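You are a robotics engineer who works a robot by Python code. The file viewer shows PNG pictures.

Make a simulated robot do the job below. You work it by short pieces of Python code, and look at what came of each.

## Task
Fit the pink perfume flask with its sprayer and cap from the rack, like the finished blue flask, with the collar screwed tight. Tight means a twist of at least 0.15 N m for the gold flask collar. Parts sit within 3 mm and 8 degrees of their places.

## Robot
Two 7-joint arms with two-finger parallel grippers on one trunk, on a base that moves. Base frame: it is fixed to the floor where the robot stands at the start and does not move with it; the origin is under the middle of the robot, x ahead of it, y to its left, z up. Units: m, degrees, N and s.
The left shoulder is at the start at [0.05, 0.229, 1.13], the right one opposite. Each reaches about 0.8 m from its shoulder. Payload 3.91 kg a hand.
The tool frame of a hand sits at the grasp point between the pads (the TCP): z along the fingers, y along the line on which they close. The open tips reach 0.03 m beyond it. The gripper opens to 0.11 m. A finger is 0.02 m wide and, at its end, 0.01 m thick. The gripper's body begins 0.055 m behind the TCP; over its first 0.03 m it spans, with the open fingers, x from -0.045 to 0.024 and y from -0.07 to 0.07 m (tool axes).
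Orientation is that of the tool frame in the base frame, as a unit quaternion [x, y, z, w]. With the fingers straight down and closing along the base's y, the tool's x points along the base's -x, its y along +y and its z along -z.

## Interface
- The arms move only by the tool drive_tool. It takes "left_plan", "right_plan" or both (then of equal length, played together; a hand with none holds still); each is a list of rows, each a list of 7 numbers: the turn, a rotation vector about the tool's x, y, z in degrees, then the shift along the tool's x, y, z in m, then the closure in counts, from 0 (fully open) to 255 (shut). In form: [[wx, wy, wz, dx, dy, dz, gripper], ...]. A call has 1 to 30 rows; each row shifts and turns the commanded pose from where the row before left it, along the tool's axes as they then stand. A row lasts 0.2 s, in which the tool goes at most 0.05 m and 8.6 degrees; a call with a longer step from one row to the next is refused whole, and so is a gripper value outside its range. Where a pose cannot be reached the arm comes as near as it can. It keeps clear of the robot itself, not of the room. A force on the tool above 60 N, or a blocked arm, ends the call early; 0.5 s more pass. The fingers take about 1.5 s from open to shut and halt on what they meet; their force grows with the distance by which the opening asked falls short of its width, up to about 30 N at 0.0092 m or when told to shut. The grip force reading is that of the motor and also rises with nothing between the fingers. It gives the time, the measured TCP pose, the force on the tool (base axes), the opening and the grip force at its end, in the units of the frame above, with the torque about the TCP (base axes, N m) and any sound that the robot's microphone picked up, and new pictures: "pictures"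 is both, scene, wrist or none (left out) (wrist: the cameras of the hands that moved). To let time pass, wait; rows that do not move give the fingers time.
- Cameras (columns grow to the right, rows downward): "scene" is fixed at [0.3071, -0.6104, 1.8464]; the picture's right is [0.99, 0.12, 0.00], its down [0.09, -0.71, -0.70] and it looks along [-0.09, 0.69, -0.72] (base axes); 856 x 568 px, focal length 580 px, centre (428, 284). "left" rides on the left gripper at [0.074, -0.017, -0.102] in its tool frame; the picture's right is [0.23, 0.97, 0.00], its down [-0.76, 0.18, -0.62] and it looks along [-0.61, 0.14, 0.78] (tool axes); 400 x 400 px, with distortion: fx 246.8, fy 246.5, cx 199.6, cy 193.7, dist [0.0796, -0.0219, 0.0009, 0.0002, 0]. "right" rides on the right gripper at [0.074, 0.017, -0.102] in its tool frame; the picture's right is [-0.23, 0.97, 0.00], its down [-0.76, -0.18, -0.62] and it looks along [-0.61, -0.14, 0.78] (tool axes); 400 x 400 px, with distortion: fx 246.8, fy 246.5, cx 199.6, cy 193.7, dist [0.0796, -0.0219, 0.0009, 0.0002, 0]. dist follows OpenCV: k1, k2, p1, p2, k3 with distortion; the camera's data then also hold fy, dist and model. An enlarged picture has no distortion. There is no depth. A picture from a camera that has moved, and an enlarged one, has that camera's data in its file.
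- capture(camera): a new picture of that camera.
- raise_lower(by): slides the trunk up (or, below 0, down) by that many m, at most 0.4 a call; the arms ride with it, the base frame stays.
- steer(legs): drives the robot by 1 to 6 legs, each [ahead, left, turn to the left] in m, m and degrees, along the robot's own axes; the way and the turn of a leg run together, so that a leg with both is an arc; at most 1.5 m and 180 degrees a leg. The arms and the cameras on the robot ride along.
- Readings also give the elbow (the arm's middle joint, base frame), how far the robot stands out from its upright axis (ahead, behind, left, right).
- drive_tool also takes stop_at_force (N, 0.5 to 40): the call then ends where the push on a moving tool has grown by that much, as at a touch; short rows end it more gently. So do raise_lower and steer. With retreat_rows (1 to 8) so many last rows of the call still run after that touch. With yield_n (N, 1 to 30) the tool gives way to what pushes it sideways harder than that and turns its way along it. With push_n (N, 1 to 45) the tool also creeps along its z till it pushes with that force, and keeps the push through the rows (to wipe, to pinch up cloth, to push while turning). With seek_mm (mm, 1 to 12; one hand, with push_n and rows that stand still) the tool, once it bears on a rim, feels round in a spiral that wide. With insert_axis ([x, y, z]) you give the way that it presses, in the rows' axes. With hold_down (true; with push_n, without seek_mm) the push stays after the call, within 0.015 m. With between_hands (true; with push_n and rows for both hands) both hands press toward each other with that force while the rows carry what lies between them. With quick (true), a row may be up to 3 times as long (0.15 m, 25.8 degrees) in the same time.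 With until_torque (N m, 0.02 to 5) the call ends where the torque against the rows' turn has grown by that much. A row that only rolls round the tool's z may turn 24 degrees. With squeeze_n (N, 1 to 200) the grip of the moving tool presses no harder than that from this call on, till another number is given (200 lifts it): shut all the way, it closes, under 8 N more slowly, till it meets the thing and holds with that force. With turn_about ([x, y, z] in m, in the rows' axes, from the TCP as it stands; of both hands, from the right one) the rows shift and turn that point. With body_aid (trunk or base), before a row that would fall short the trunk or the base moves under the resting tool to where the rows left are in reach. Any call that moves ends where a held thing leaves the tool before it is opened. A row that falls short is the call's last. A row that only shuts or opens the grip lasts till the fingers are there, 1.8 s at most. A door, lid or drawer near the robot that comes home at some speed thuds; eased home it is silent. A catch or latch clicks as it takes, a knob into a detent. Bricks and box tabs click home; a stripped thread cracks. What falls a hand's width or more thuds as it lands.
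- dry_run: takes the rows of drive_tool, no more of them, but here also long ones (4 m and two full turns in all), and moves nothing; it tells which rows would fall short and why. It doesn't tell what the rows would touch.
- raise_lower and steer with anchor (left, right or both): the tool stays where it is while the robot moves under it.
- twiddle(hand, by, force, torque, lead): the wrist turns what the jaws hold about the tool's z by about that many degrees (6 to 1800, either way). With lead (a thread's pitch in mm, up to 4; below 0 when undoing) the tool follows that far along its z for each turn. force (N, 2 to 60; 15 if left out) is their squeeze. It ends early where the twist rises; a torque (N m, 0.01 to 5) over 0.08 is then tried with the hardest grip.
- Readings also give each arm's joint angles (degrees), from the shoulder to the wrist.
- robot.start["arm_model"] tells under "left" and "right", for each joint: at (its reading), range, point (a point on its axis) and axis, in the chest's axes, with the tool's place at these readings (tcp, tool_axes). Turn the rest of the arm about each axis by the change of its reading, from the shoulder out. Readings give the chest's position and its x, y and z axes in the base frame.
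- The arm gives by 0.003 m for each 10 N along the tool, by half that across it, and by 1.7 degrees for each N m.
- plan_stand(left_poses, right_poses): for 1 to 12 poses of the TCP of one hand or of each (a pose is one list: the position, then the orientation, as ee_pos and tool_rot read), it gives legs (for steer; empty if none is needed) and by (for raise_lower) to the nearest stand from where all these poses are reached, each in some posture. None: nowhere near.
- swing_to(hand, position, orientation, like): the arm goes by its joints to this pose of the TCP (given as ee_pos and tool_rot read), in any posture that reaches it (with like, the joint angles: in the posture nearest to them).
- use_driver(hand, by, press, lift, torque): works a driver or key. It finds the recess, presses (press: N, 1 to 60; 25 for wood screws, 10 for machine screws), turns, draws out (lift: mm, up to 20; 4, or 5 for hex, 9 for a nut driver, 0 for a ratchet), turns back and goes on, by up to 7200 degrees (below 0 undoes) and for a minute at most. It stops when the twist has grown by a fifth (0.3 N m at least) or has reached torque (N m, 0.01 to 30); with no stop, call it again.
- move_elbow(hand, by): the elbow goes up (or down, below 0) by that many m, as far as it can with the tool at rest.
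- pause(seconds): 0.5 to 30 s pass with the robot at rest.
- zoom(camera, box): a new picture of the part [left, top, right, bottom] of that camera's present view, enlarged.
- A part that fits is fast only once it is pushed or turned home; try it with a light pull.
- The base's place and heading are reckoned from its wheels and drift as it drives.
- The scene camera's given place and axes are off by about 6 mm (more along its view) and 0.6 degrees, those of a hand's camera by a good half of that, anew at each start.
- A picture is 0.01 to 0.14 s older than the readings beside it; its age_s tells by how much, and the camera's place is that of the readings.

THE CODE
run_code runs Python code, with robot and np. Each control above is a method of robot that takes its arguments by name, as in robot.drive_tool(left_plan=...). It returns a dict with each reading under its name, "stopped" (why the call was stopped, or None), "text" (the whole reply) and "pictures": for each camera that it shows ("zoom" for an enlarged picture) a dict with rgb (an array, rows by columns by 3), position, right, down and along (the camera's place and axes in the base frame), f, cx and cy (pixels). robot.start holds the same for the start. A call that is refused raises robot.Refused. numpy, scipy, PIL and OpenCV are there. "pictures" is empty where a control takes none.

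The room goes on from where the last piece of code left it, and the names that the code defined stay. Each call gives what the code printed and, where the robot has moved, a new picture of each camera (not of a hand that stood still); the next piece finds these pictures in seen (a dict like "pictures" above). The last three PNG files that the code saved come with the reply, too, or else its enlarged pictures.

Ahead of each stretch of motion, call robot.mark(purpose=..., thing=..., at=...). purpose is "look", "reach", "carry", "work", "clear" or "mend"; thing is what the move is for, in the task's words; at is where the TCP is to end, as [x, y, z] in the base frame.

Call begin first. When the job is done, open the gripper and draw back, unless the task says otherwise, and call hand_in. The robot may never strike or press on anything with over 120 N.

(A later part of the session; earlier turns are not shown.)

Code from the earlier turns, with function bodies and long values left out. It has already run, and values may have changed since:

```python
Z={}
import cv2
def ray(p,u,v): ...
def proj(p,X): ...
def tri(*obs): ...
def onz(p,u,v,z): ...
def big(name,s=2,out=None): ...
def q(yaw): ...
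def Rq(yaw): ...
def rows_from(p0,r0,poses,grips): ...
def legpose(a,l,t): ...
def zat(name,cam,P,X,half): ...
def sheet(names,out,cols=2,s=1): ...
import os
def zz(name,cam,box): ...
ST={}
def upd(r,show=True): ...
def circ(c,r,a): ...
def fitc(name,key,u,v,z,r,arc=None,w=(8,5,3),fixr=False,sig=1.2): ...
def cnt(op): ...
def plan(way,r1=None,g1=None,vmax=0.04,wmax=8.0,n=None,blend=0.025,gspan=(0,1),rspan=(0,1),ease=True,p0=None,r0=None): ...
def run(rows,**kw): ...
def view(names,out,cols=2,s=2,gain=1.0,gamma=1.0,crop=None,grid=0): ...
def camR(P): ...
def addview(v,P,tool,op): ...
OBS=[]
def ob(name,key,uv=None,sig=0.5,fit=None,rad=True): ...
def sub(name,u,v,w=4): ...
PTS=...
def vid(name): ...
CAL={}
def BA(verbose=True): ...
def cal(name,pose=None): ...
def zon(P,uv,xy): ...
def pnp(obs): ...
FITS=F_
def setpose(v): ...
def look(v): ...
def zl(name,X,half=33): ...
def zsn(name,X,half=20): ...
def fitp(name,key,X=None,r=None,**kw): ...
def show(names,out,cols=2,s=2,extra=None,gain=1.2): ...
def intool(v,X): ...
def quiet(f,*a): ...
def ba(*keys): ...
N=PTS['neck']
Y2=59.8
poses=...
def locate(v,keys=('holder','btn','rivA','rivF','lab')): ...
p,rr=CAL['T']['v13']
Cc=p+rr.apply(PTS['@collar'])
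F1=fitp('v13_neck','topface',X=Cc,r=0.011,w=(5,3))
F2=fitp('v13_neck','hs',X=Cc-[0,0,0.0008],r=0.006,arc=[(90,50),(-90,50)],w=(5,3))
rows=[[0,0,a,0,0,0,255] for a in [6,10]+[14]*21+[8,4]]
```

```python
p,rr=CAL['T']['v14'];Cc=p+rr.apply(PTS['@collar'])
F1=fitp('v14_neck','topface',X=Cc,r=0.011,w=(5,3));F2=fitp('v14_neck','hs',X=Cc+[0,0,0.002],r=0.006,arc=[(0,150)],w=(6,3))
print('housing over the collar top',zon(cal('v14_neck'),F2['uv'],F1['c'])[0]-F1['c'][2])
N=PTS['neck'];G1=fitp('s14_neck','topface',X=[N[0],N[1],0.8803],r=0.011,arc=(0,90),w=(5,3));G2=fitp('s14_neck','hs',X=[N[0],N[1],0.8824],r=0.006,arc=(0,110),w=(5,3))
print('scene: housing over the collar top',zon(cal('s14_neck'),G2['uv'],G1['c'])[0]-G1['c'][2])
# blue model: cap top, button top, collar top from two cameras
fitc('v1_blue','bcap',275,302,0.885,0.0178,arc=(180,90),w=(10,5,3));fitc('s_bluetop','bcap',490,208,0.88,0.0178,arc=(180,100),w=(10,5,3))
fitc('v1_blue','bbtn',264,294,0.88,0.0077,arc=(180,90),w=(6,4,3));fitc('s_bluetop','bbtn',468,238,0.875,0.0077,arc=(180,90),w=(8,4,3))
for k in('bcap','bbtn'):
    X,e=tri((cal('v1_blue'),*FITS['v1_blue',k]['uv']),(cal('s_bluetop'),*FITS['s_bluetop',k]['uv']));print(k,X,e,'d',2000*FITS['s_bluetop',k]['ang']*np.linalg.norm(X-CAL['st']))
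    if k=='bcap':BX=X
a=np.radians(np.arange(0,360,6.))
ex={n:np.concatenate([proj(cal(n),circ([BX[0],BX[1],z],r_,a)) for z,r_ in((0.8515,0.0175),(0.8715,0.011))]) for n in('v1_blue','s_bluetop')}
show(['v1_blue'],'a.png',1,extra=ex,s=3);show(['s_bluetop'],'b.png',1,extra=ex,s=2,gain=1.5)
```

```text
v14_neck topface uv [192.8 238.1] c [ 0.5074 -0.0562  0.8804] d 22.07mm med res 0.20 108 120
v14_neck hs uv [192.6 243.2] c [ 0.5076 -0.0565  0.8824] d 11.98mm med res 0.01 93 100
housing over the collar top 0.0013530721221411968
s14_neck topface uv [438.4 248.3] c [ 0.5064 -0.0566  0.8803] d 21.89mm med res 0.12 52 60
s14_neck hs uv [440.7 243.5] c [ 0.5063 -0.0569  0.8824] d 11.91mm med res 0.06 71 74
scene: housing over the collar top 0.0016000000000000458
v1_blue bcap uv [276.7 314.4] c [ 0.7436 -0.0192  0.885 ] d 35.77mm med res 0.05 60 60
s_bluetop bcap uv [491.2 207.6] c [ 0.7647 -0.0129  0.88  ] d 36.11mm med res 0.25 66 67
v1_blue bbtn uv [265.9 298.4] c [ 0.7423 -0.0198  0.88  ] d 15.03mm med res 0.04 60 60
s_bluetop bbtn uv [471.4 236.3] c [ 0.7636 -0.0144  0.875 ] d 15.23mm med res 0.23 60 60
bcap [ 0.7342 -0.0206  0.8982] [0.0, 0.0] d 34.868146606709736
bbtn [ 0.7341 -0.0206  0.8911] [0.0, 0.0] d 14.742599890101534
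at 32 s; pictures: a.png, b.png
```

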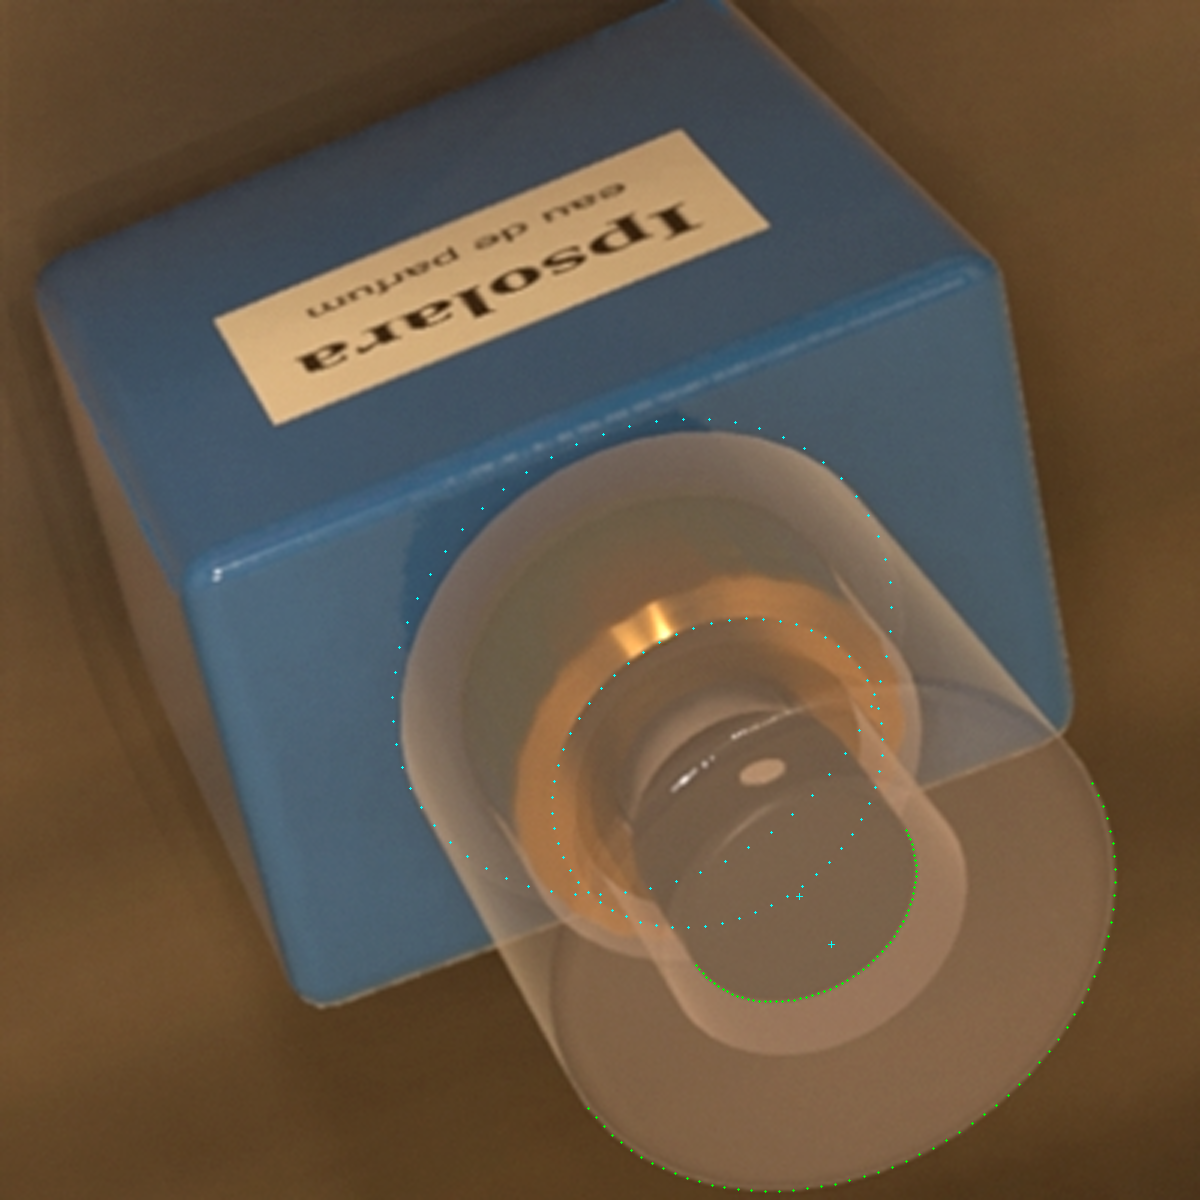

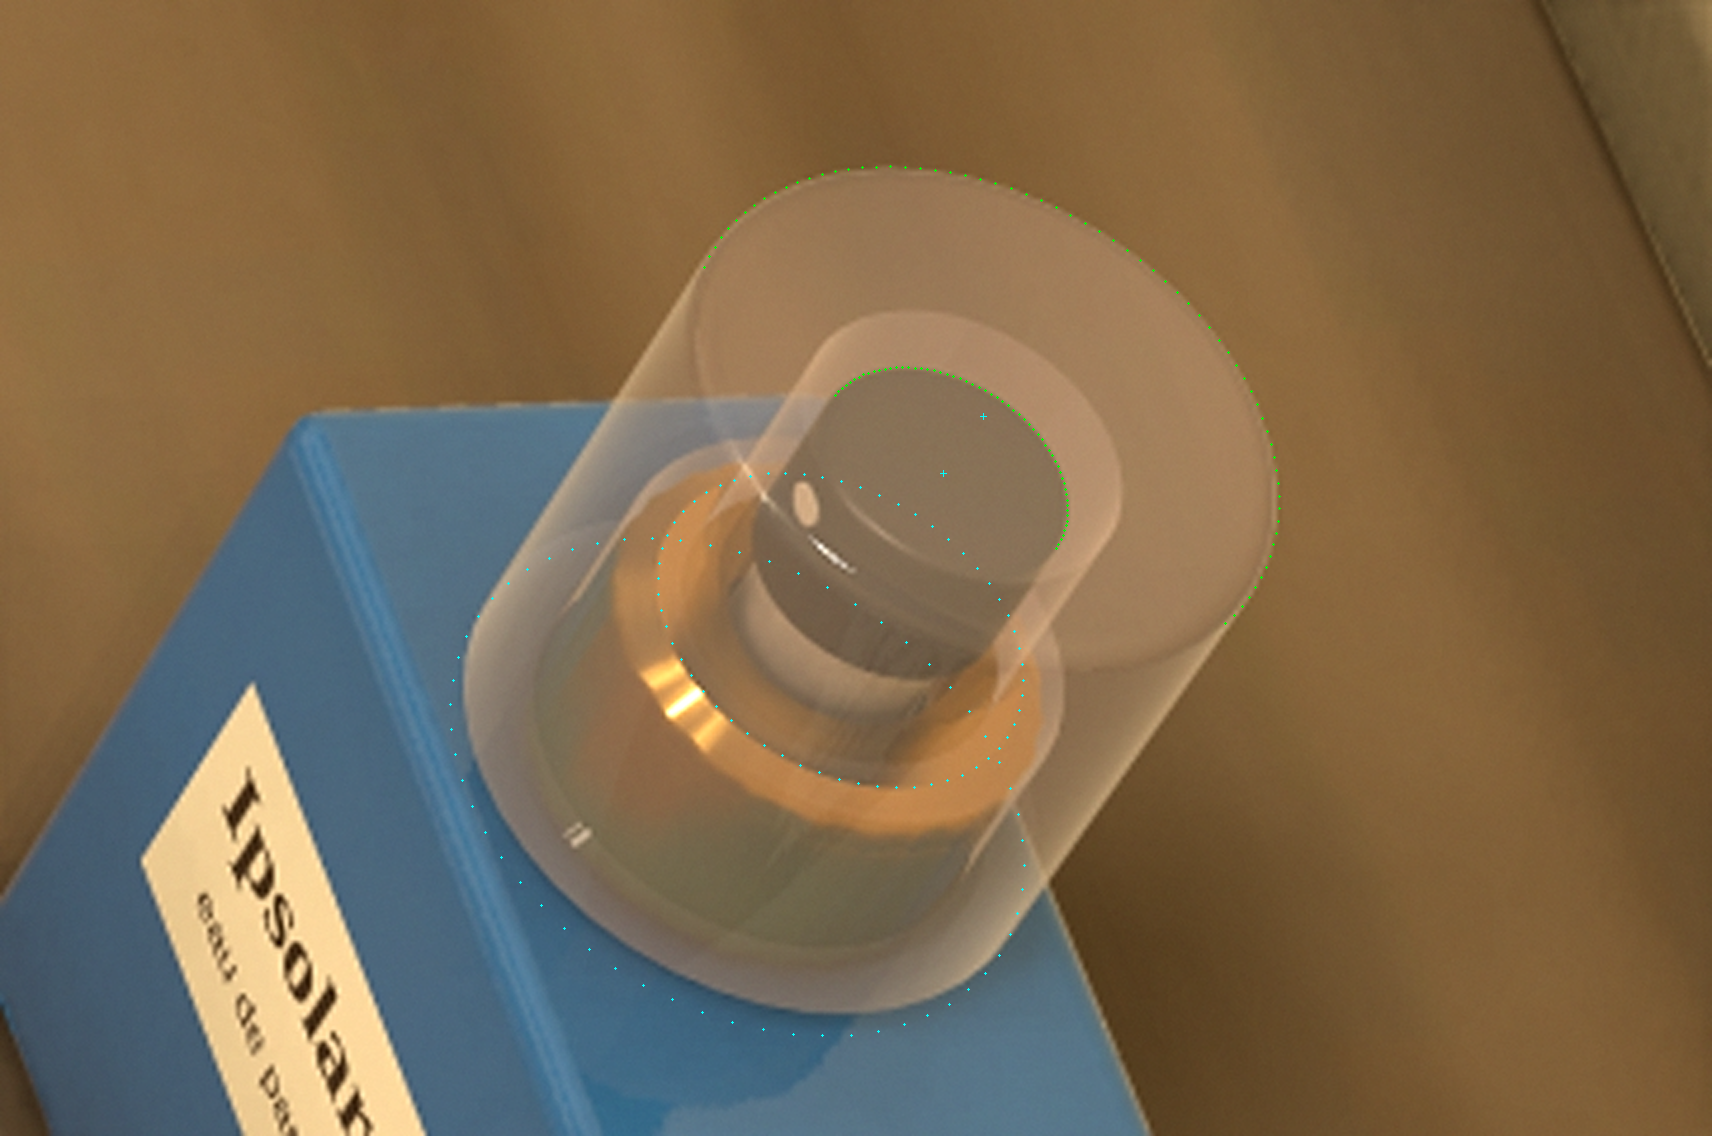

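```python
for f in('a.png','b.png'):os.remove(f)
rc=pnp([('r1','btn'),('r2','rivA'),('r2','holder'),('r0','rivF'),('r1','neck'),('r1','collarhole')])
tI=tri((rc('r1'),*sub('r1',254,16)),(cal('s_neck'),*sub('s_neck',203,243)));ta=tri((rc('r1'),*sub('r1',113.5,60.5)),(cal('s_neck'),*sub('s_neck',258,497)))
print(tI,ta,'blue',PTS['labtI'],PTS['labta'])
DZ=(tI[0][2]+ta[0][2])/2-PTS['labtI'][2];print('pink stands higher by',DZ)
for n,d in(('pink',tI[0]-ta[0]),('blue',PTS['labtI']-PTS['labta'])): print(n,'label normal',np.degrees(np.arctan2(d[1],d[0]))+90)
nb=tri((cal('v1_blue'),254,257),(cal('s_bluetop'),403,251.5));print('blue nozzle',nb,np.degrees(np.arctan2(*(nb[0]-BX)[[1,0]]))%360)
nr=tri((rc('r1'),129.3,287.3),(cal('s_btn'),296.5,190));print('rack nozzle',nr,np.degrees(np.arctan2(*(nr[0]-PTS['btn'])[[1,0]]))%360)
```

```text
[-0.1 -0.3 -0.1  0.2 -0.2 -0.1  0.1  0.8  0.1 -0.1  0.3 -0.  -0.3  0.2
 -0.1 -0.1 -0.1 -0.1] [-0.3904  0.2678 -0.0655] [-0.0017 -0.0024 -0.0033]
(array([ 0.4847, -0.0427,  0.8386]), [0.0, 0.0]) (array([ 0.4904, -0.0782,  0.8385]), [0.0001, 0.0001]) blue [ 0.712  -0.006   0.8333] [ 0.7178 -0.0415  0.8333]
pink stands higher by 0.005250962606112464
pink label normal 189.13354222201548
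blue label normal 189.2421722448059
blue nozzle (array([ 0.7267, -0.0217,  0.8877]), [0.0, 0.0]) 188.64213272612494
rack nozzle (array([ 0.6118, -0.0657,  0.7945]), [0.0, 0.0]) 189.42213656165657
at 32 s; pictures: none, as the robot has not moved
```

```python
robot.mark(purpose='work',thing='screw the gold collar tight',at=[0.5065,-0.0570,0.895])
g=cnt(0.036)
rows=[[0,0,0,0,0,0,g]]+[[0,0,-a,0,0,0,g] for a in [12]+[23]*13+[13]]
print(sum(x[2] for x in rows))
r=run(rows)
look('v15');zl('v15_neck',PTS['neck'],50)
p,rr=CAL['T']['v15']
F1=fitp('v15_neck','topface',X=[N[0],N[1],0.8806],r=0.011,w=(10,5,3));
print('collar top (tool)',intool('v15',F1['c']),'by its size',intool('v15',cal('v15_neck')['position']+ray(cal('v15_neck'),*F1['uv'])[1]*0.011/F1['ang']))
show(['v15_neck'],'a.png',1)
```

```text
-324
t 36.4 stopped None p [ 0.5075 -0.0555  0.8952] rpy [ 0.04 -0.16 61.85] F [-0.2, 1.4, 0.4] T [-0.01, 0.0, 0.01] open 0.0361 gf 0.0 j [60.9, 49.0, -65.9, 121.1, 74.6, -100.6, 156.3]
left joints allow a turn about the tool's z of: [330.0, -20.0]
v15 tcp by camera data [ 0.5077 -0.0554  0.8939] reading [ 0.5075 -0.0555  0.8952] rot diff [-0.02  0.    0.01]
v15_neck topface uv [198.  242.1] c [ 0.5073 -0.0558  0.8806] d 22.09mm med res 0.06 108 120
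collar top (tool) [0.0004 0.0001 0.0139] by its size [ 0.0007 -0.      0.0134]
at 36 s; pictures: scene, left, a.png
```

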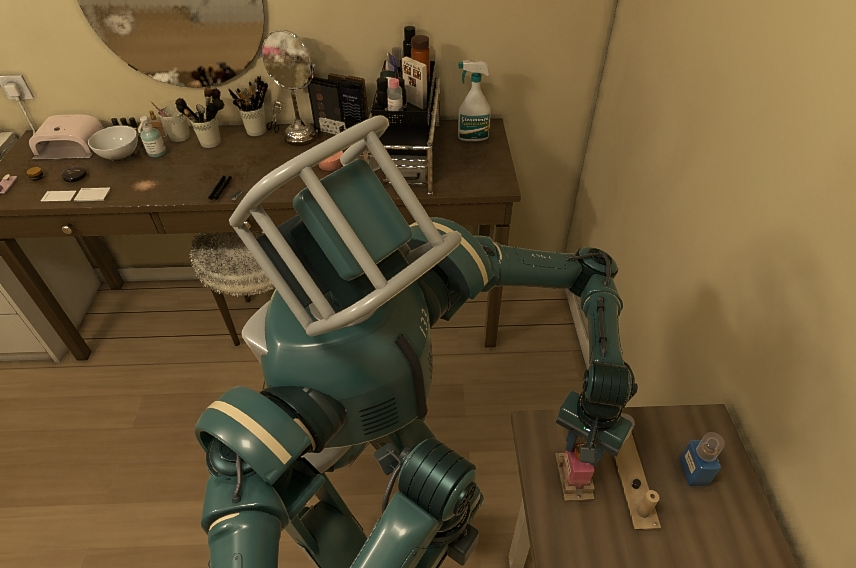

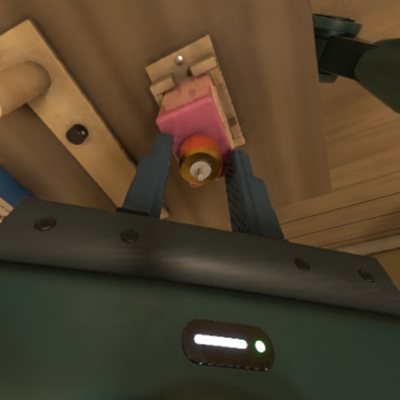

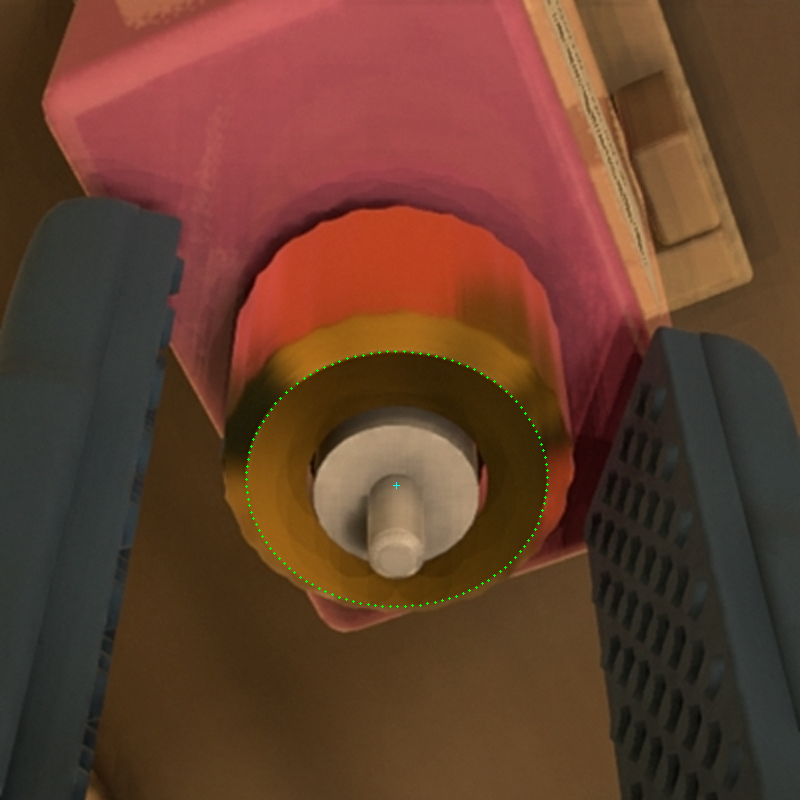

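```python
os.remove('a.png')
robot.mark(purpose='work',thing='screw the gold collar tight',at=[0.5065,-0.0570,0.893])
r=run([[0,0,0,0.0003,0,-0.001,cnt(0.032)],[0,0,0,0,0,0,255]],squeeze_n=15)
rows=[[0,0,a,0,0,0,255] for a in [6,10]+[14]*21+[9,5]]
r=run(rows,push_n=3,until_torque=0.12)
look('v16');zl('v16_neck',PTS['neck'],50);zsn('s16_neck',PTS['neck'],25)
def protrude(v,zc):
    n=v+'_neck';F1=fitp(n,'topface',X=[N[0],N[1],zc],r=0.011,arc=(0,120),w=(10,5,3));F2=fitp(n,'hs',X=[F1['c'][0],F1['c'][1],0.8824],r=0.006,arc=[(0,150)],w=(8,4,3))
    print('housing over the collar top',zon(cal(n),F2['uv'],F1['c'])[0]-zc,'collar in tool',intool(v,F1['c']))
protrude('v16',0.878)
show(['v16_neck'],'a.png',1);view(['s16_neck'],'b.png',1,s=1,gain=1.3)
```

```text
t 37.4 stopped None p [ 0.5064 -0.0561  0.8963] rpy [ 0.1  -0.06 62.01] F [1.2, 0.1, 0.2] T [0.0, 0.0, -0.02] open 0.025 gf 13.8 j [61.1, 48.9, -65.9, 121.2, 74.8, -100.8, 156.5]
left joints allow a turn about the tool's z of: [330.0, -20.0]
t 42.8 stopped None p [ 0.5067 -0.0562  0.8928] rpy [ 0.   0.  97.7] F [0.1, 1.0, 3.4] T [0.01, 0.03, 0.0] open 0.025 gf 13.2 j [72.4, 51.4, -79.7, 121.2, 78.8, -92.6, -166.0]
left joints allow a turn about the tool's z of: [0.0, -340.0]
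v16 tcp by camera data [ 0.5072 -0.0553  0.8928] reading [ 0.5067 -0.0562  0.8928] rot diff [0.02 0.01 0.02]
v16_neck topface uv [193.2 231. ] c [ 0.507  -0.0561  0.878 ] d 22.03mm med res 0.02 78 80
v16_neck hs uv [193.7 246.6] c [ 0.507  -0.0563  0.8824] d 12.01mm med res 0.22 90 100
housing over the collar top 0.0041999999999999815 collar in tool [ 0.0004 -0.      0.0148]
at 43 s; pictures: scene, left, a.png, b.png
```

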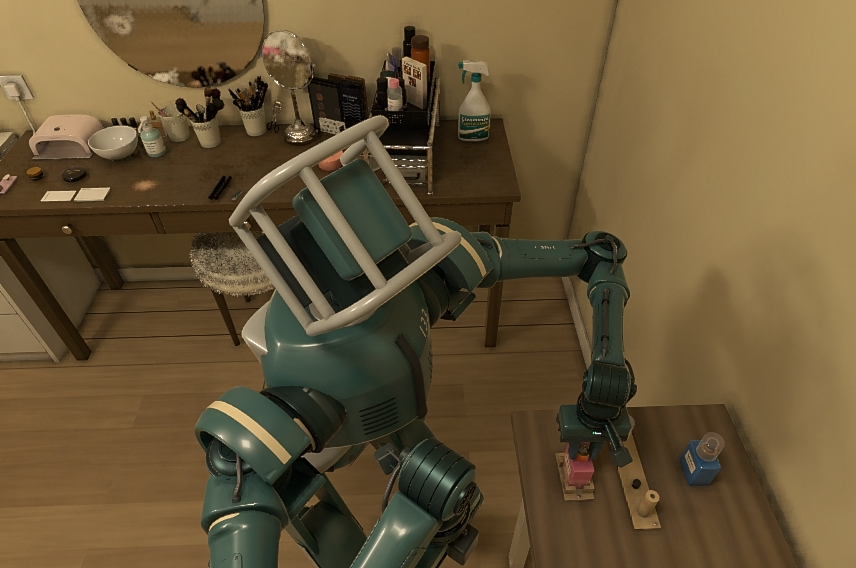

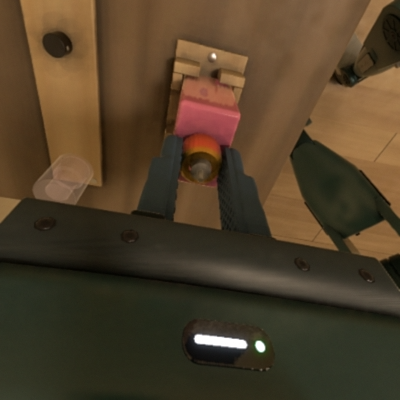

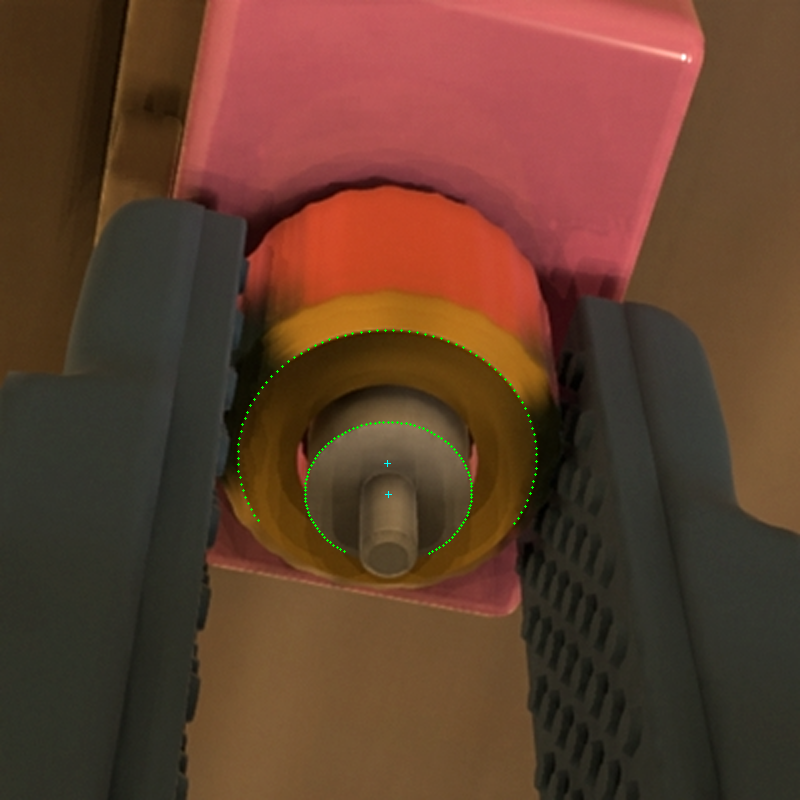

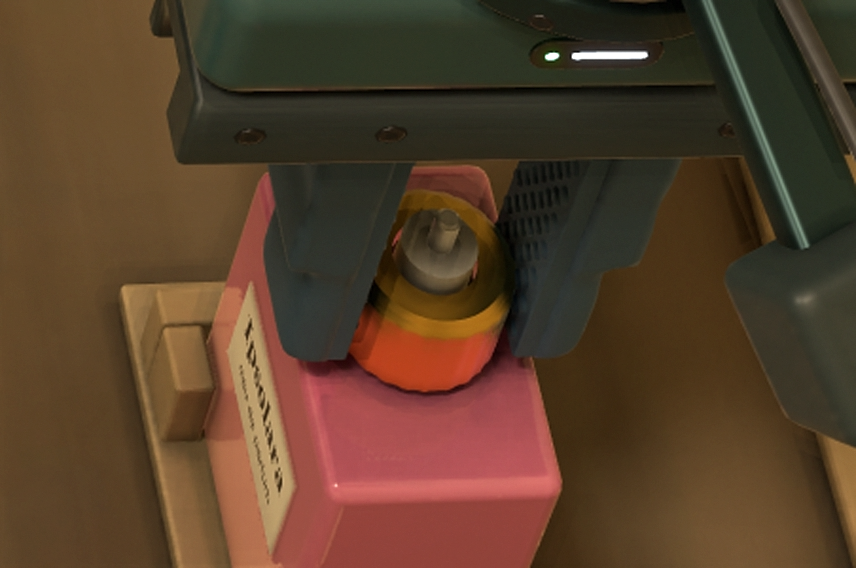

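```python
for f in('a.png','b.png'):os.remove(f)
robot.mark(purpose='work',thing='screw the gold collar tight',at=[0.5065,-0.0570,0.892])
g=cnt(0.036)
rows=[[0,0,0,0,0,0,g]]+[[0,0,-a,0,0,0,g] for a in [12]+[23]*13+[13]]
r=run(rows)
look('v17');zl('v17_neck',PTS['neck'],50);protrude('v17',0.878)
show(['v17_neck'],'a.png',1)
```

```text
t 46.7 stopped None p [ 0.5061 -0.0563  0.893 ] rpy [ 0.1  -0.06 62.26] F [0.9, -0.3, 0.7] T [-0.01, -0.03, -0.01] open 0.0362 gf 0.1 j [57.4, 48.0, -62.0, 121.2, 72.9, -102.9, 155.9]
left joints allow a turn about the tool's z of: [330.0, -20.0]
v17 tcp by camera data [ 0.5065 -0.0551  0.8916] reading [ 0.5061 -0.0563  0.893 ] rot diff [ 0.02  0.04 -0.03]
v17_neck topface uv [200.7 233.9] c [ 0.5068 -0.056   0.878 ] d 22.08mm med res 0.05 80 80
v17_neck hs uv [201.1 249.8] c [ 0.5067 -0.0561  0.8824] d 12.03mm med res 0.01 100 100
housing over the collar top 0.0041999999999999815 collar in tool [ 0.0001 -0.0006  0.0143]
at 47 s; pictures: scene, left, a.png
```

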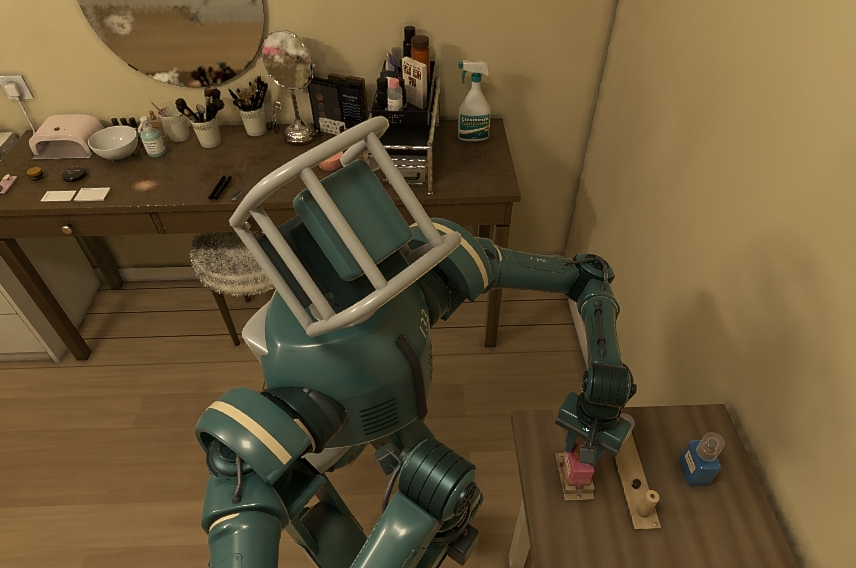

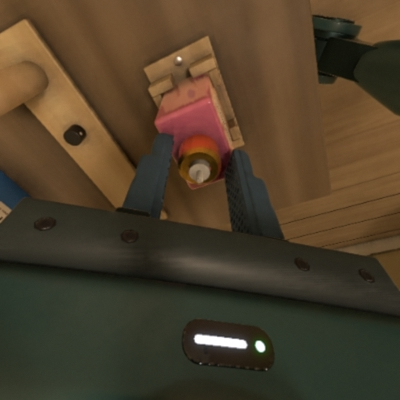

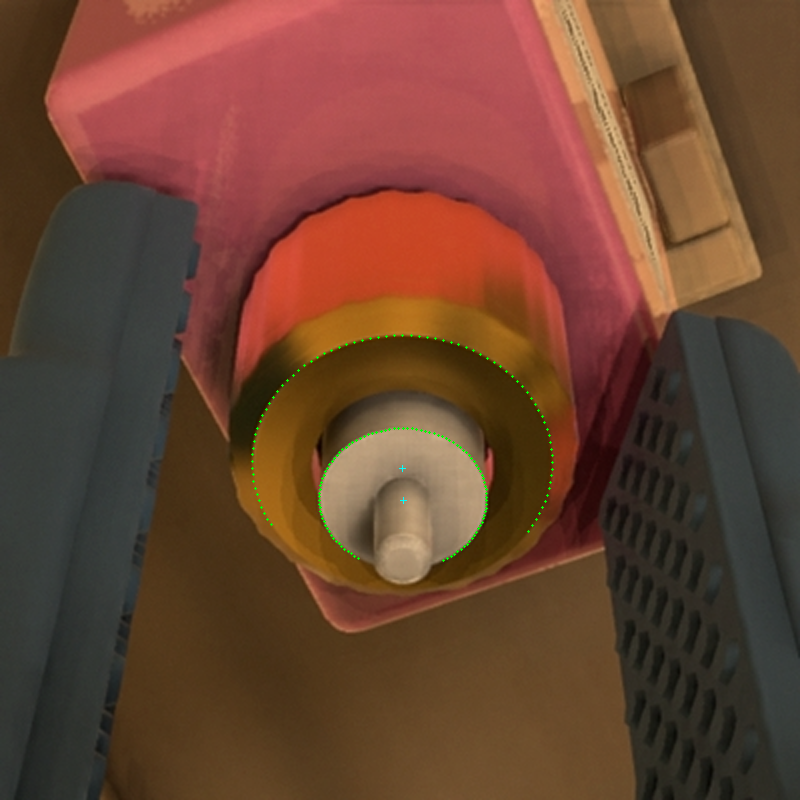

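```python
os.remove('a.png')
robot.mark(purpose='work',thing='screw the gold collar tight',at=[0.5065,-0.0570,0.892])
r=run([[0,0,0,0.0001,-0.0005,-0.001,cnt(0.032)],[0,0,0,0,0,0,255]],squeeze_n=20)
rows=[[0,0,a,0,0,0,255] for a in [6,10]+[14]*6+[10,8]+[6]*20]
print(sum(x[2] for x in rows))
r=run(rows,push_n=3,until_torque=0.2)
look('v18');zl('v18_neck',PTS['neck'],50);zsn('s18_neck',PTS['neck'],25)
protrude('v18',0.8767)
show(['v18_neck'],'a.png',1);view(['s18_neck'],'b.png',1,s=1,gain=1.3)
```

```text
t 47.6 stopped None p [ 0.5068 -0.0562  0.8931] rpy [ 0.16  0.04 61.85] F [-0.1, 0.5, 0.0] T [0.02, -0.01, -0.08] open 0.0245 gf 13.9 j [57.6, 47.8, -61.9, 121.0, 73.2, -103.1, 155.4]
left joints allow a turn about the tool's z of: [330.0, -20.0]
238
t 54.1 stopped None p [ 0.5066 -0.0568  0.8918] rpy [  -0.12   -0.11 -176.33] F [0.2, -1.1, 4.1] T [0.0, 0.01, 0.04] open 0.0243 gf 17.7 j [68.0, 50.6, -74.6, 121.0, 77.3, -95.4, -80.7]
left joints allow a turn about the tool's z of: [90.0, -260.0]
v18 tcp by camera data [ 0.5066 -0.0567  0.8916] reading [ 0.5066 -0.0568  0.8918] rot diff [-0.23  0.05  0.08]
v18_neck topface uv [196.7 219. ] c [ 0.5069 -0.0566  0.8767] d 21.94mm med res 0.01 75 80
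v18_neck hs uv [197.1 242.2] c [ 0.5066 -0.0568  0.8824] d 11.93mm med res 0.03 97 100
housing over the collar top 0.006199999999999983 collar in tool [ 0.0003 -0.0001  0.015 ]
at 54 s; pictures: scene, left, a.png, b.png
```

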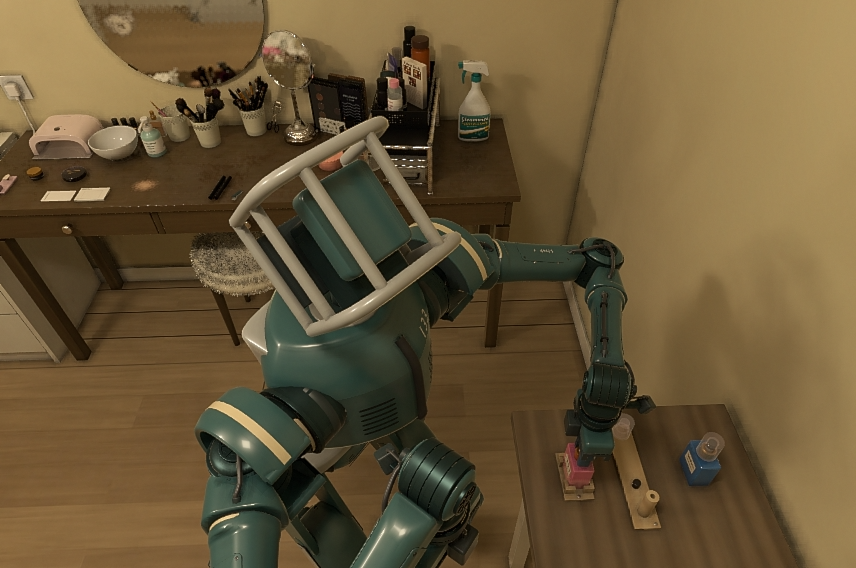

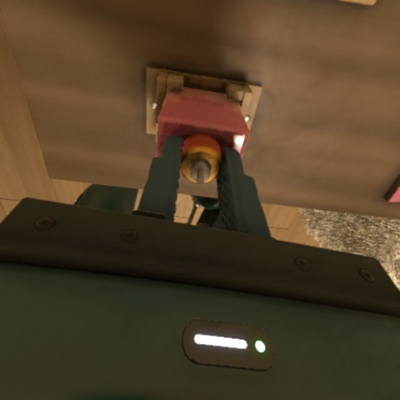

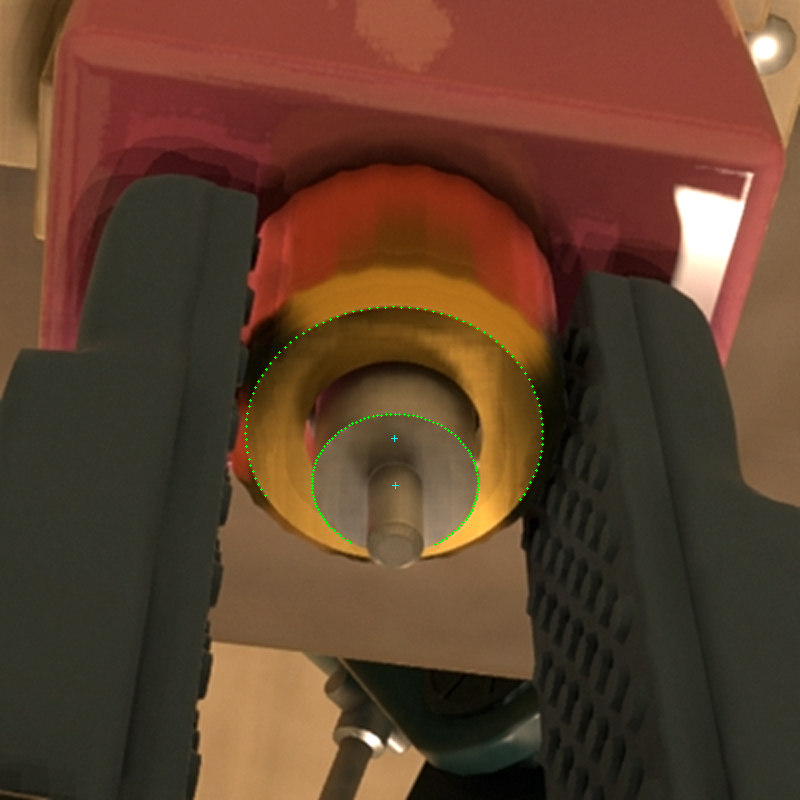

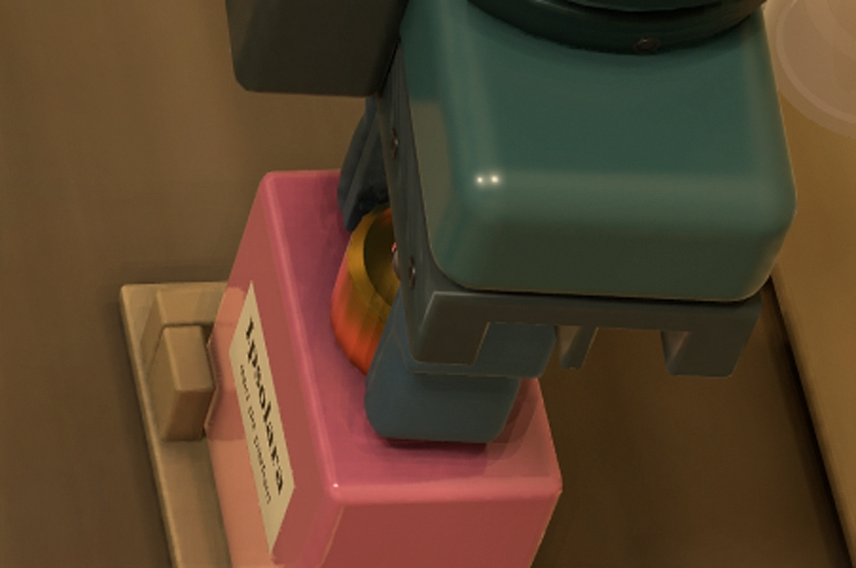

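```python
for f in('a.png','b.png'):os.remove(f)
rows=[[0,0,3,0,0,0,255]]*28
r=run(rows,push_n=3,until_torque=0.19)
print(r['text'][-600:])
look('v19');zl('v19_neck',PTS['neck'],50);zsn('s19_neck',PTS['neck'],25)
protrude('v19',0.8767)
show(['v19_neck'],'a.png',1);view(['s19_neck'],'b.png',1,s=1,gain=1.3)
```

```text
t 57.9 stopped stopped in row 11 (left hand): the torque grew by the amount asked; the commanded pose is now the measured one p [ 0.5064 -0.0576  0.8908] rpy [  0.06   0.25 154.71] F [0.3, -0.6, -0.5] T [0.0, 0.03, -0.05] open 0.0243 gf 17.4 j [69.0, 50.9, -75.8, 121.1, 77.5, -94.5, -109.6]
left joints allow a turn about the tool's z of: [60.0, -290.0]
stopped in row 11 (left hand): the torque grew by the amount asked; the commanded pose is now the measured one
 [-0.01, 0.0, -0.01]
right_opening: 0.1103
right_gripper_force: 0.1
right_joint angles: [94.3, 46.2, -58.1, 126.9, -64.8, 115.3, -92.7]
right_elbow: [0.1235, -0.5646, 1.1614]
left joints allow a turn about the tool's z of: [60.0, -290.0]
trunk travel left (down, up): [-0.352, 0.151]
robot x, y, heading: [0.0822, -0.0469, -27.9]
stands out: [0.478, 0.295, 0.521, 0.511]
chest position: [0.0853, -0.0471, 1.1308]
chest axes: [[0.8857, -0.4642, 0.0], [0.4642, 0.8857, 0.0], [0.0, 0.0, 1.0]]
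stopped in row 11 (left hand): the torque grew by the amount asked; the commanded pose is now the measured one
v19 tcp by camera data [ 0.5068 -0.0558  0.8911] reading [ 0.5064 -0.0576  0.8908] rot diff [ 0.05  0.19 -0.09]
v19_neck topface uv [196.2 216.9] c [ 0.5071 -0.0567  0.8767] d 21.83mm med res 0.06 80 80
v19_neck hs uv [197.  240.2] c [ 0.5068 -0.0568  0.8824] d 11.90mm med res 0.23 89 100
housing over the collar top 0.006199999999999983 collar in tool [ 0.0004 -0.0002  0.0142]
at 58 s; pictures: scene, left, a.png, b.png
```

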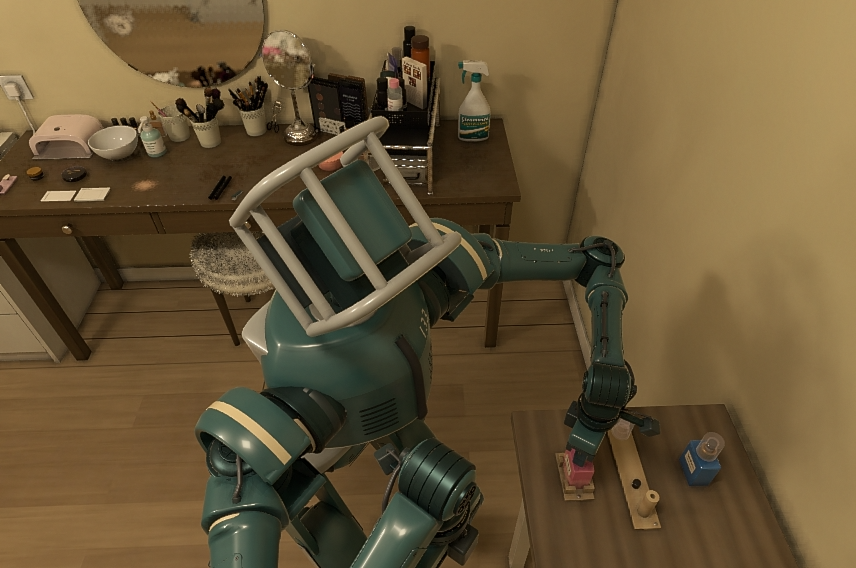

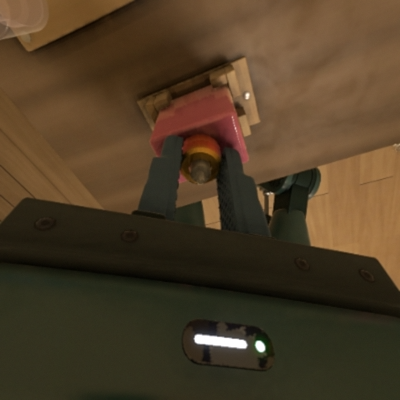

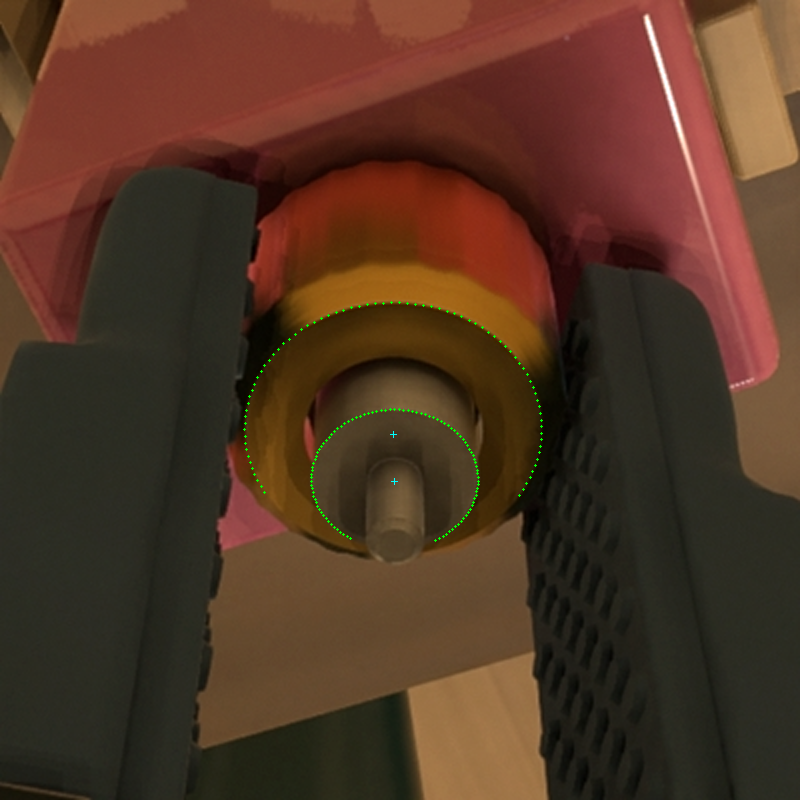

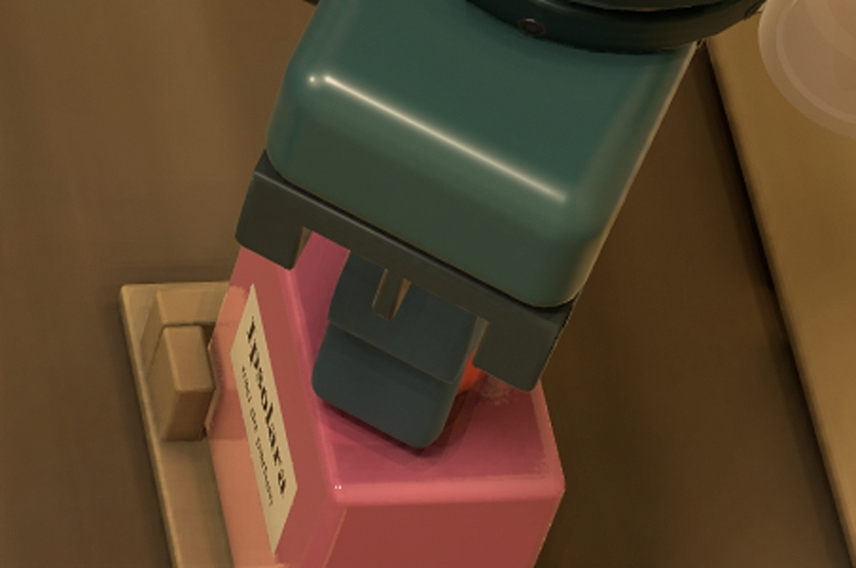

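```python
for f in('a.png','b.png'):os.remove(f)
rows=[[0,0,0.7,0,0,0,255]]*7+[[0,0,0,0,0,0,255]]*3
r=run(rows,until_torque=0.28)
```

```text
t 60.8 stopped None p [ 0.5065 -0.0577  0.8908] rpy [  0.11   0.03 150.34] F [0.5, -0.4, -0.5] T [-0.03, 0.0, 0.13] open 0.0243 gf 17.8 j [69.2, 50.9, -76.0, 121.0, 77.5, -94.4, -114.1]
left joints allow a turn about the tool's z of: [60.0, -290.0]
at 61 s; pictures: scene, left
```

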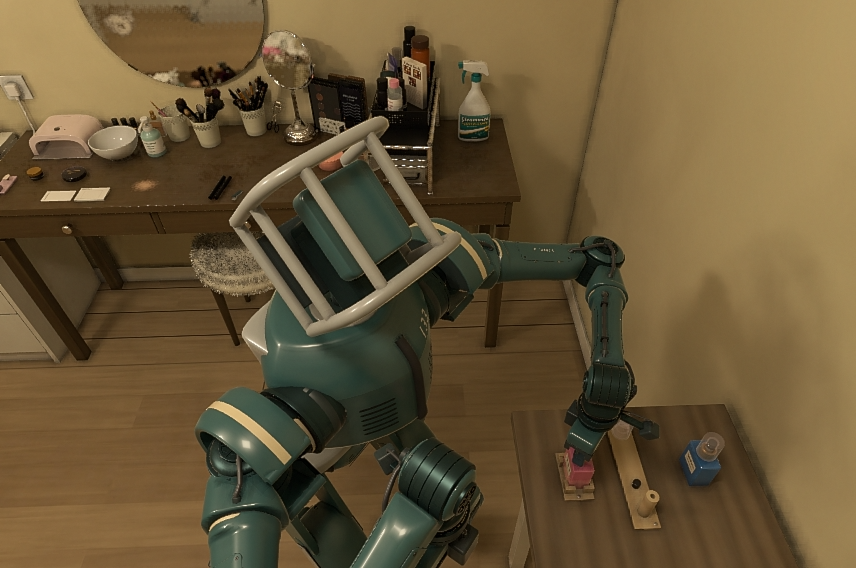

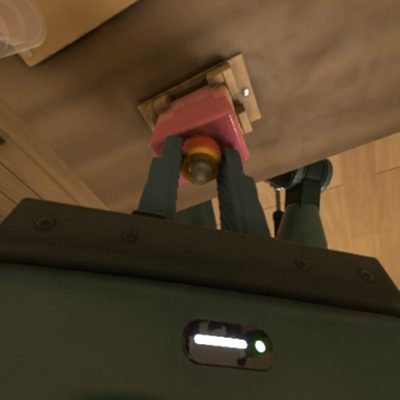

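```python
look('v20');zz('v20_neck','left',[150,108,250,208]);zsn('s20_neck',PTS['neck'],25)
for n in('v18_neck','v19_neck','v20_neck'):print(n,Z[n]['cx'],Z[n]['cy'],Z[n]['f'])
def align(n,ref):
    P,Q=Z[n],Z[ref];s=Q['f']/P['f'];M=np.array([[s,0,Q['cx']-s*P['cx']],[0,s,Q['cy']-s*P['cy']]])
    Z[n+'a']=dict(Q);Z[n+'a']['rgb']=cv2.warpAffine(P['rgb'],M,Q['rgb'].shape[1::-1],flags=cv2.INTER_CUBIC);return n+'a'
view([align(n,'v20_neck') for n in('v18_neck','v19_neck','v20_neck')],'a.png',1,s=6,gain=2,crop=[(100,75,300,170)]*3,grid=20)
view(['s18_neck','s19_neck','s20_neck'],'b.png',3,s=1,gain=1.3,crop=[(100,150,620,568)]*3,grid=50)
```

```text
v20 tcp by camera data [ 0.5076 -0.0553  0.892 ] reading [ 0.5065 -0.0577  0.8908] rot diff [-0.04 -0.03 -0.08]
v18_neck 194.4 322.2 990.6
v19_neck 194.4 318.2 990.6
v20_neck 198.3 341.9 990.6
at 61 s; pictures: a.png, b.png
```

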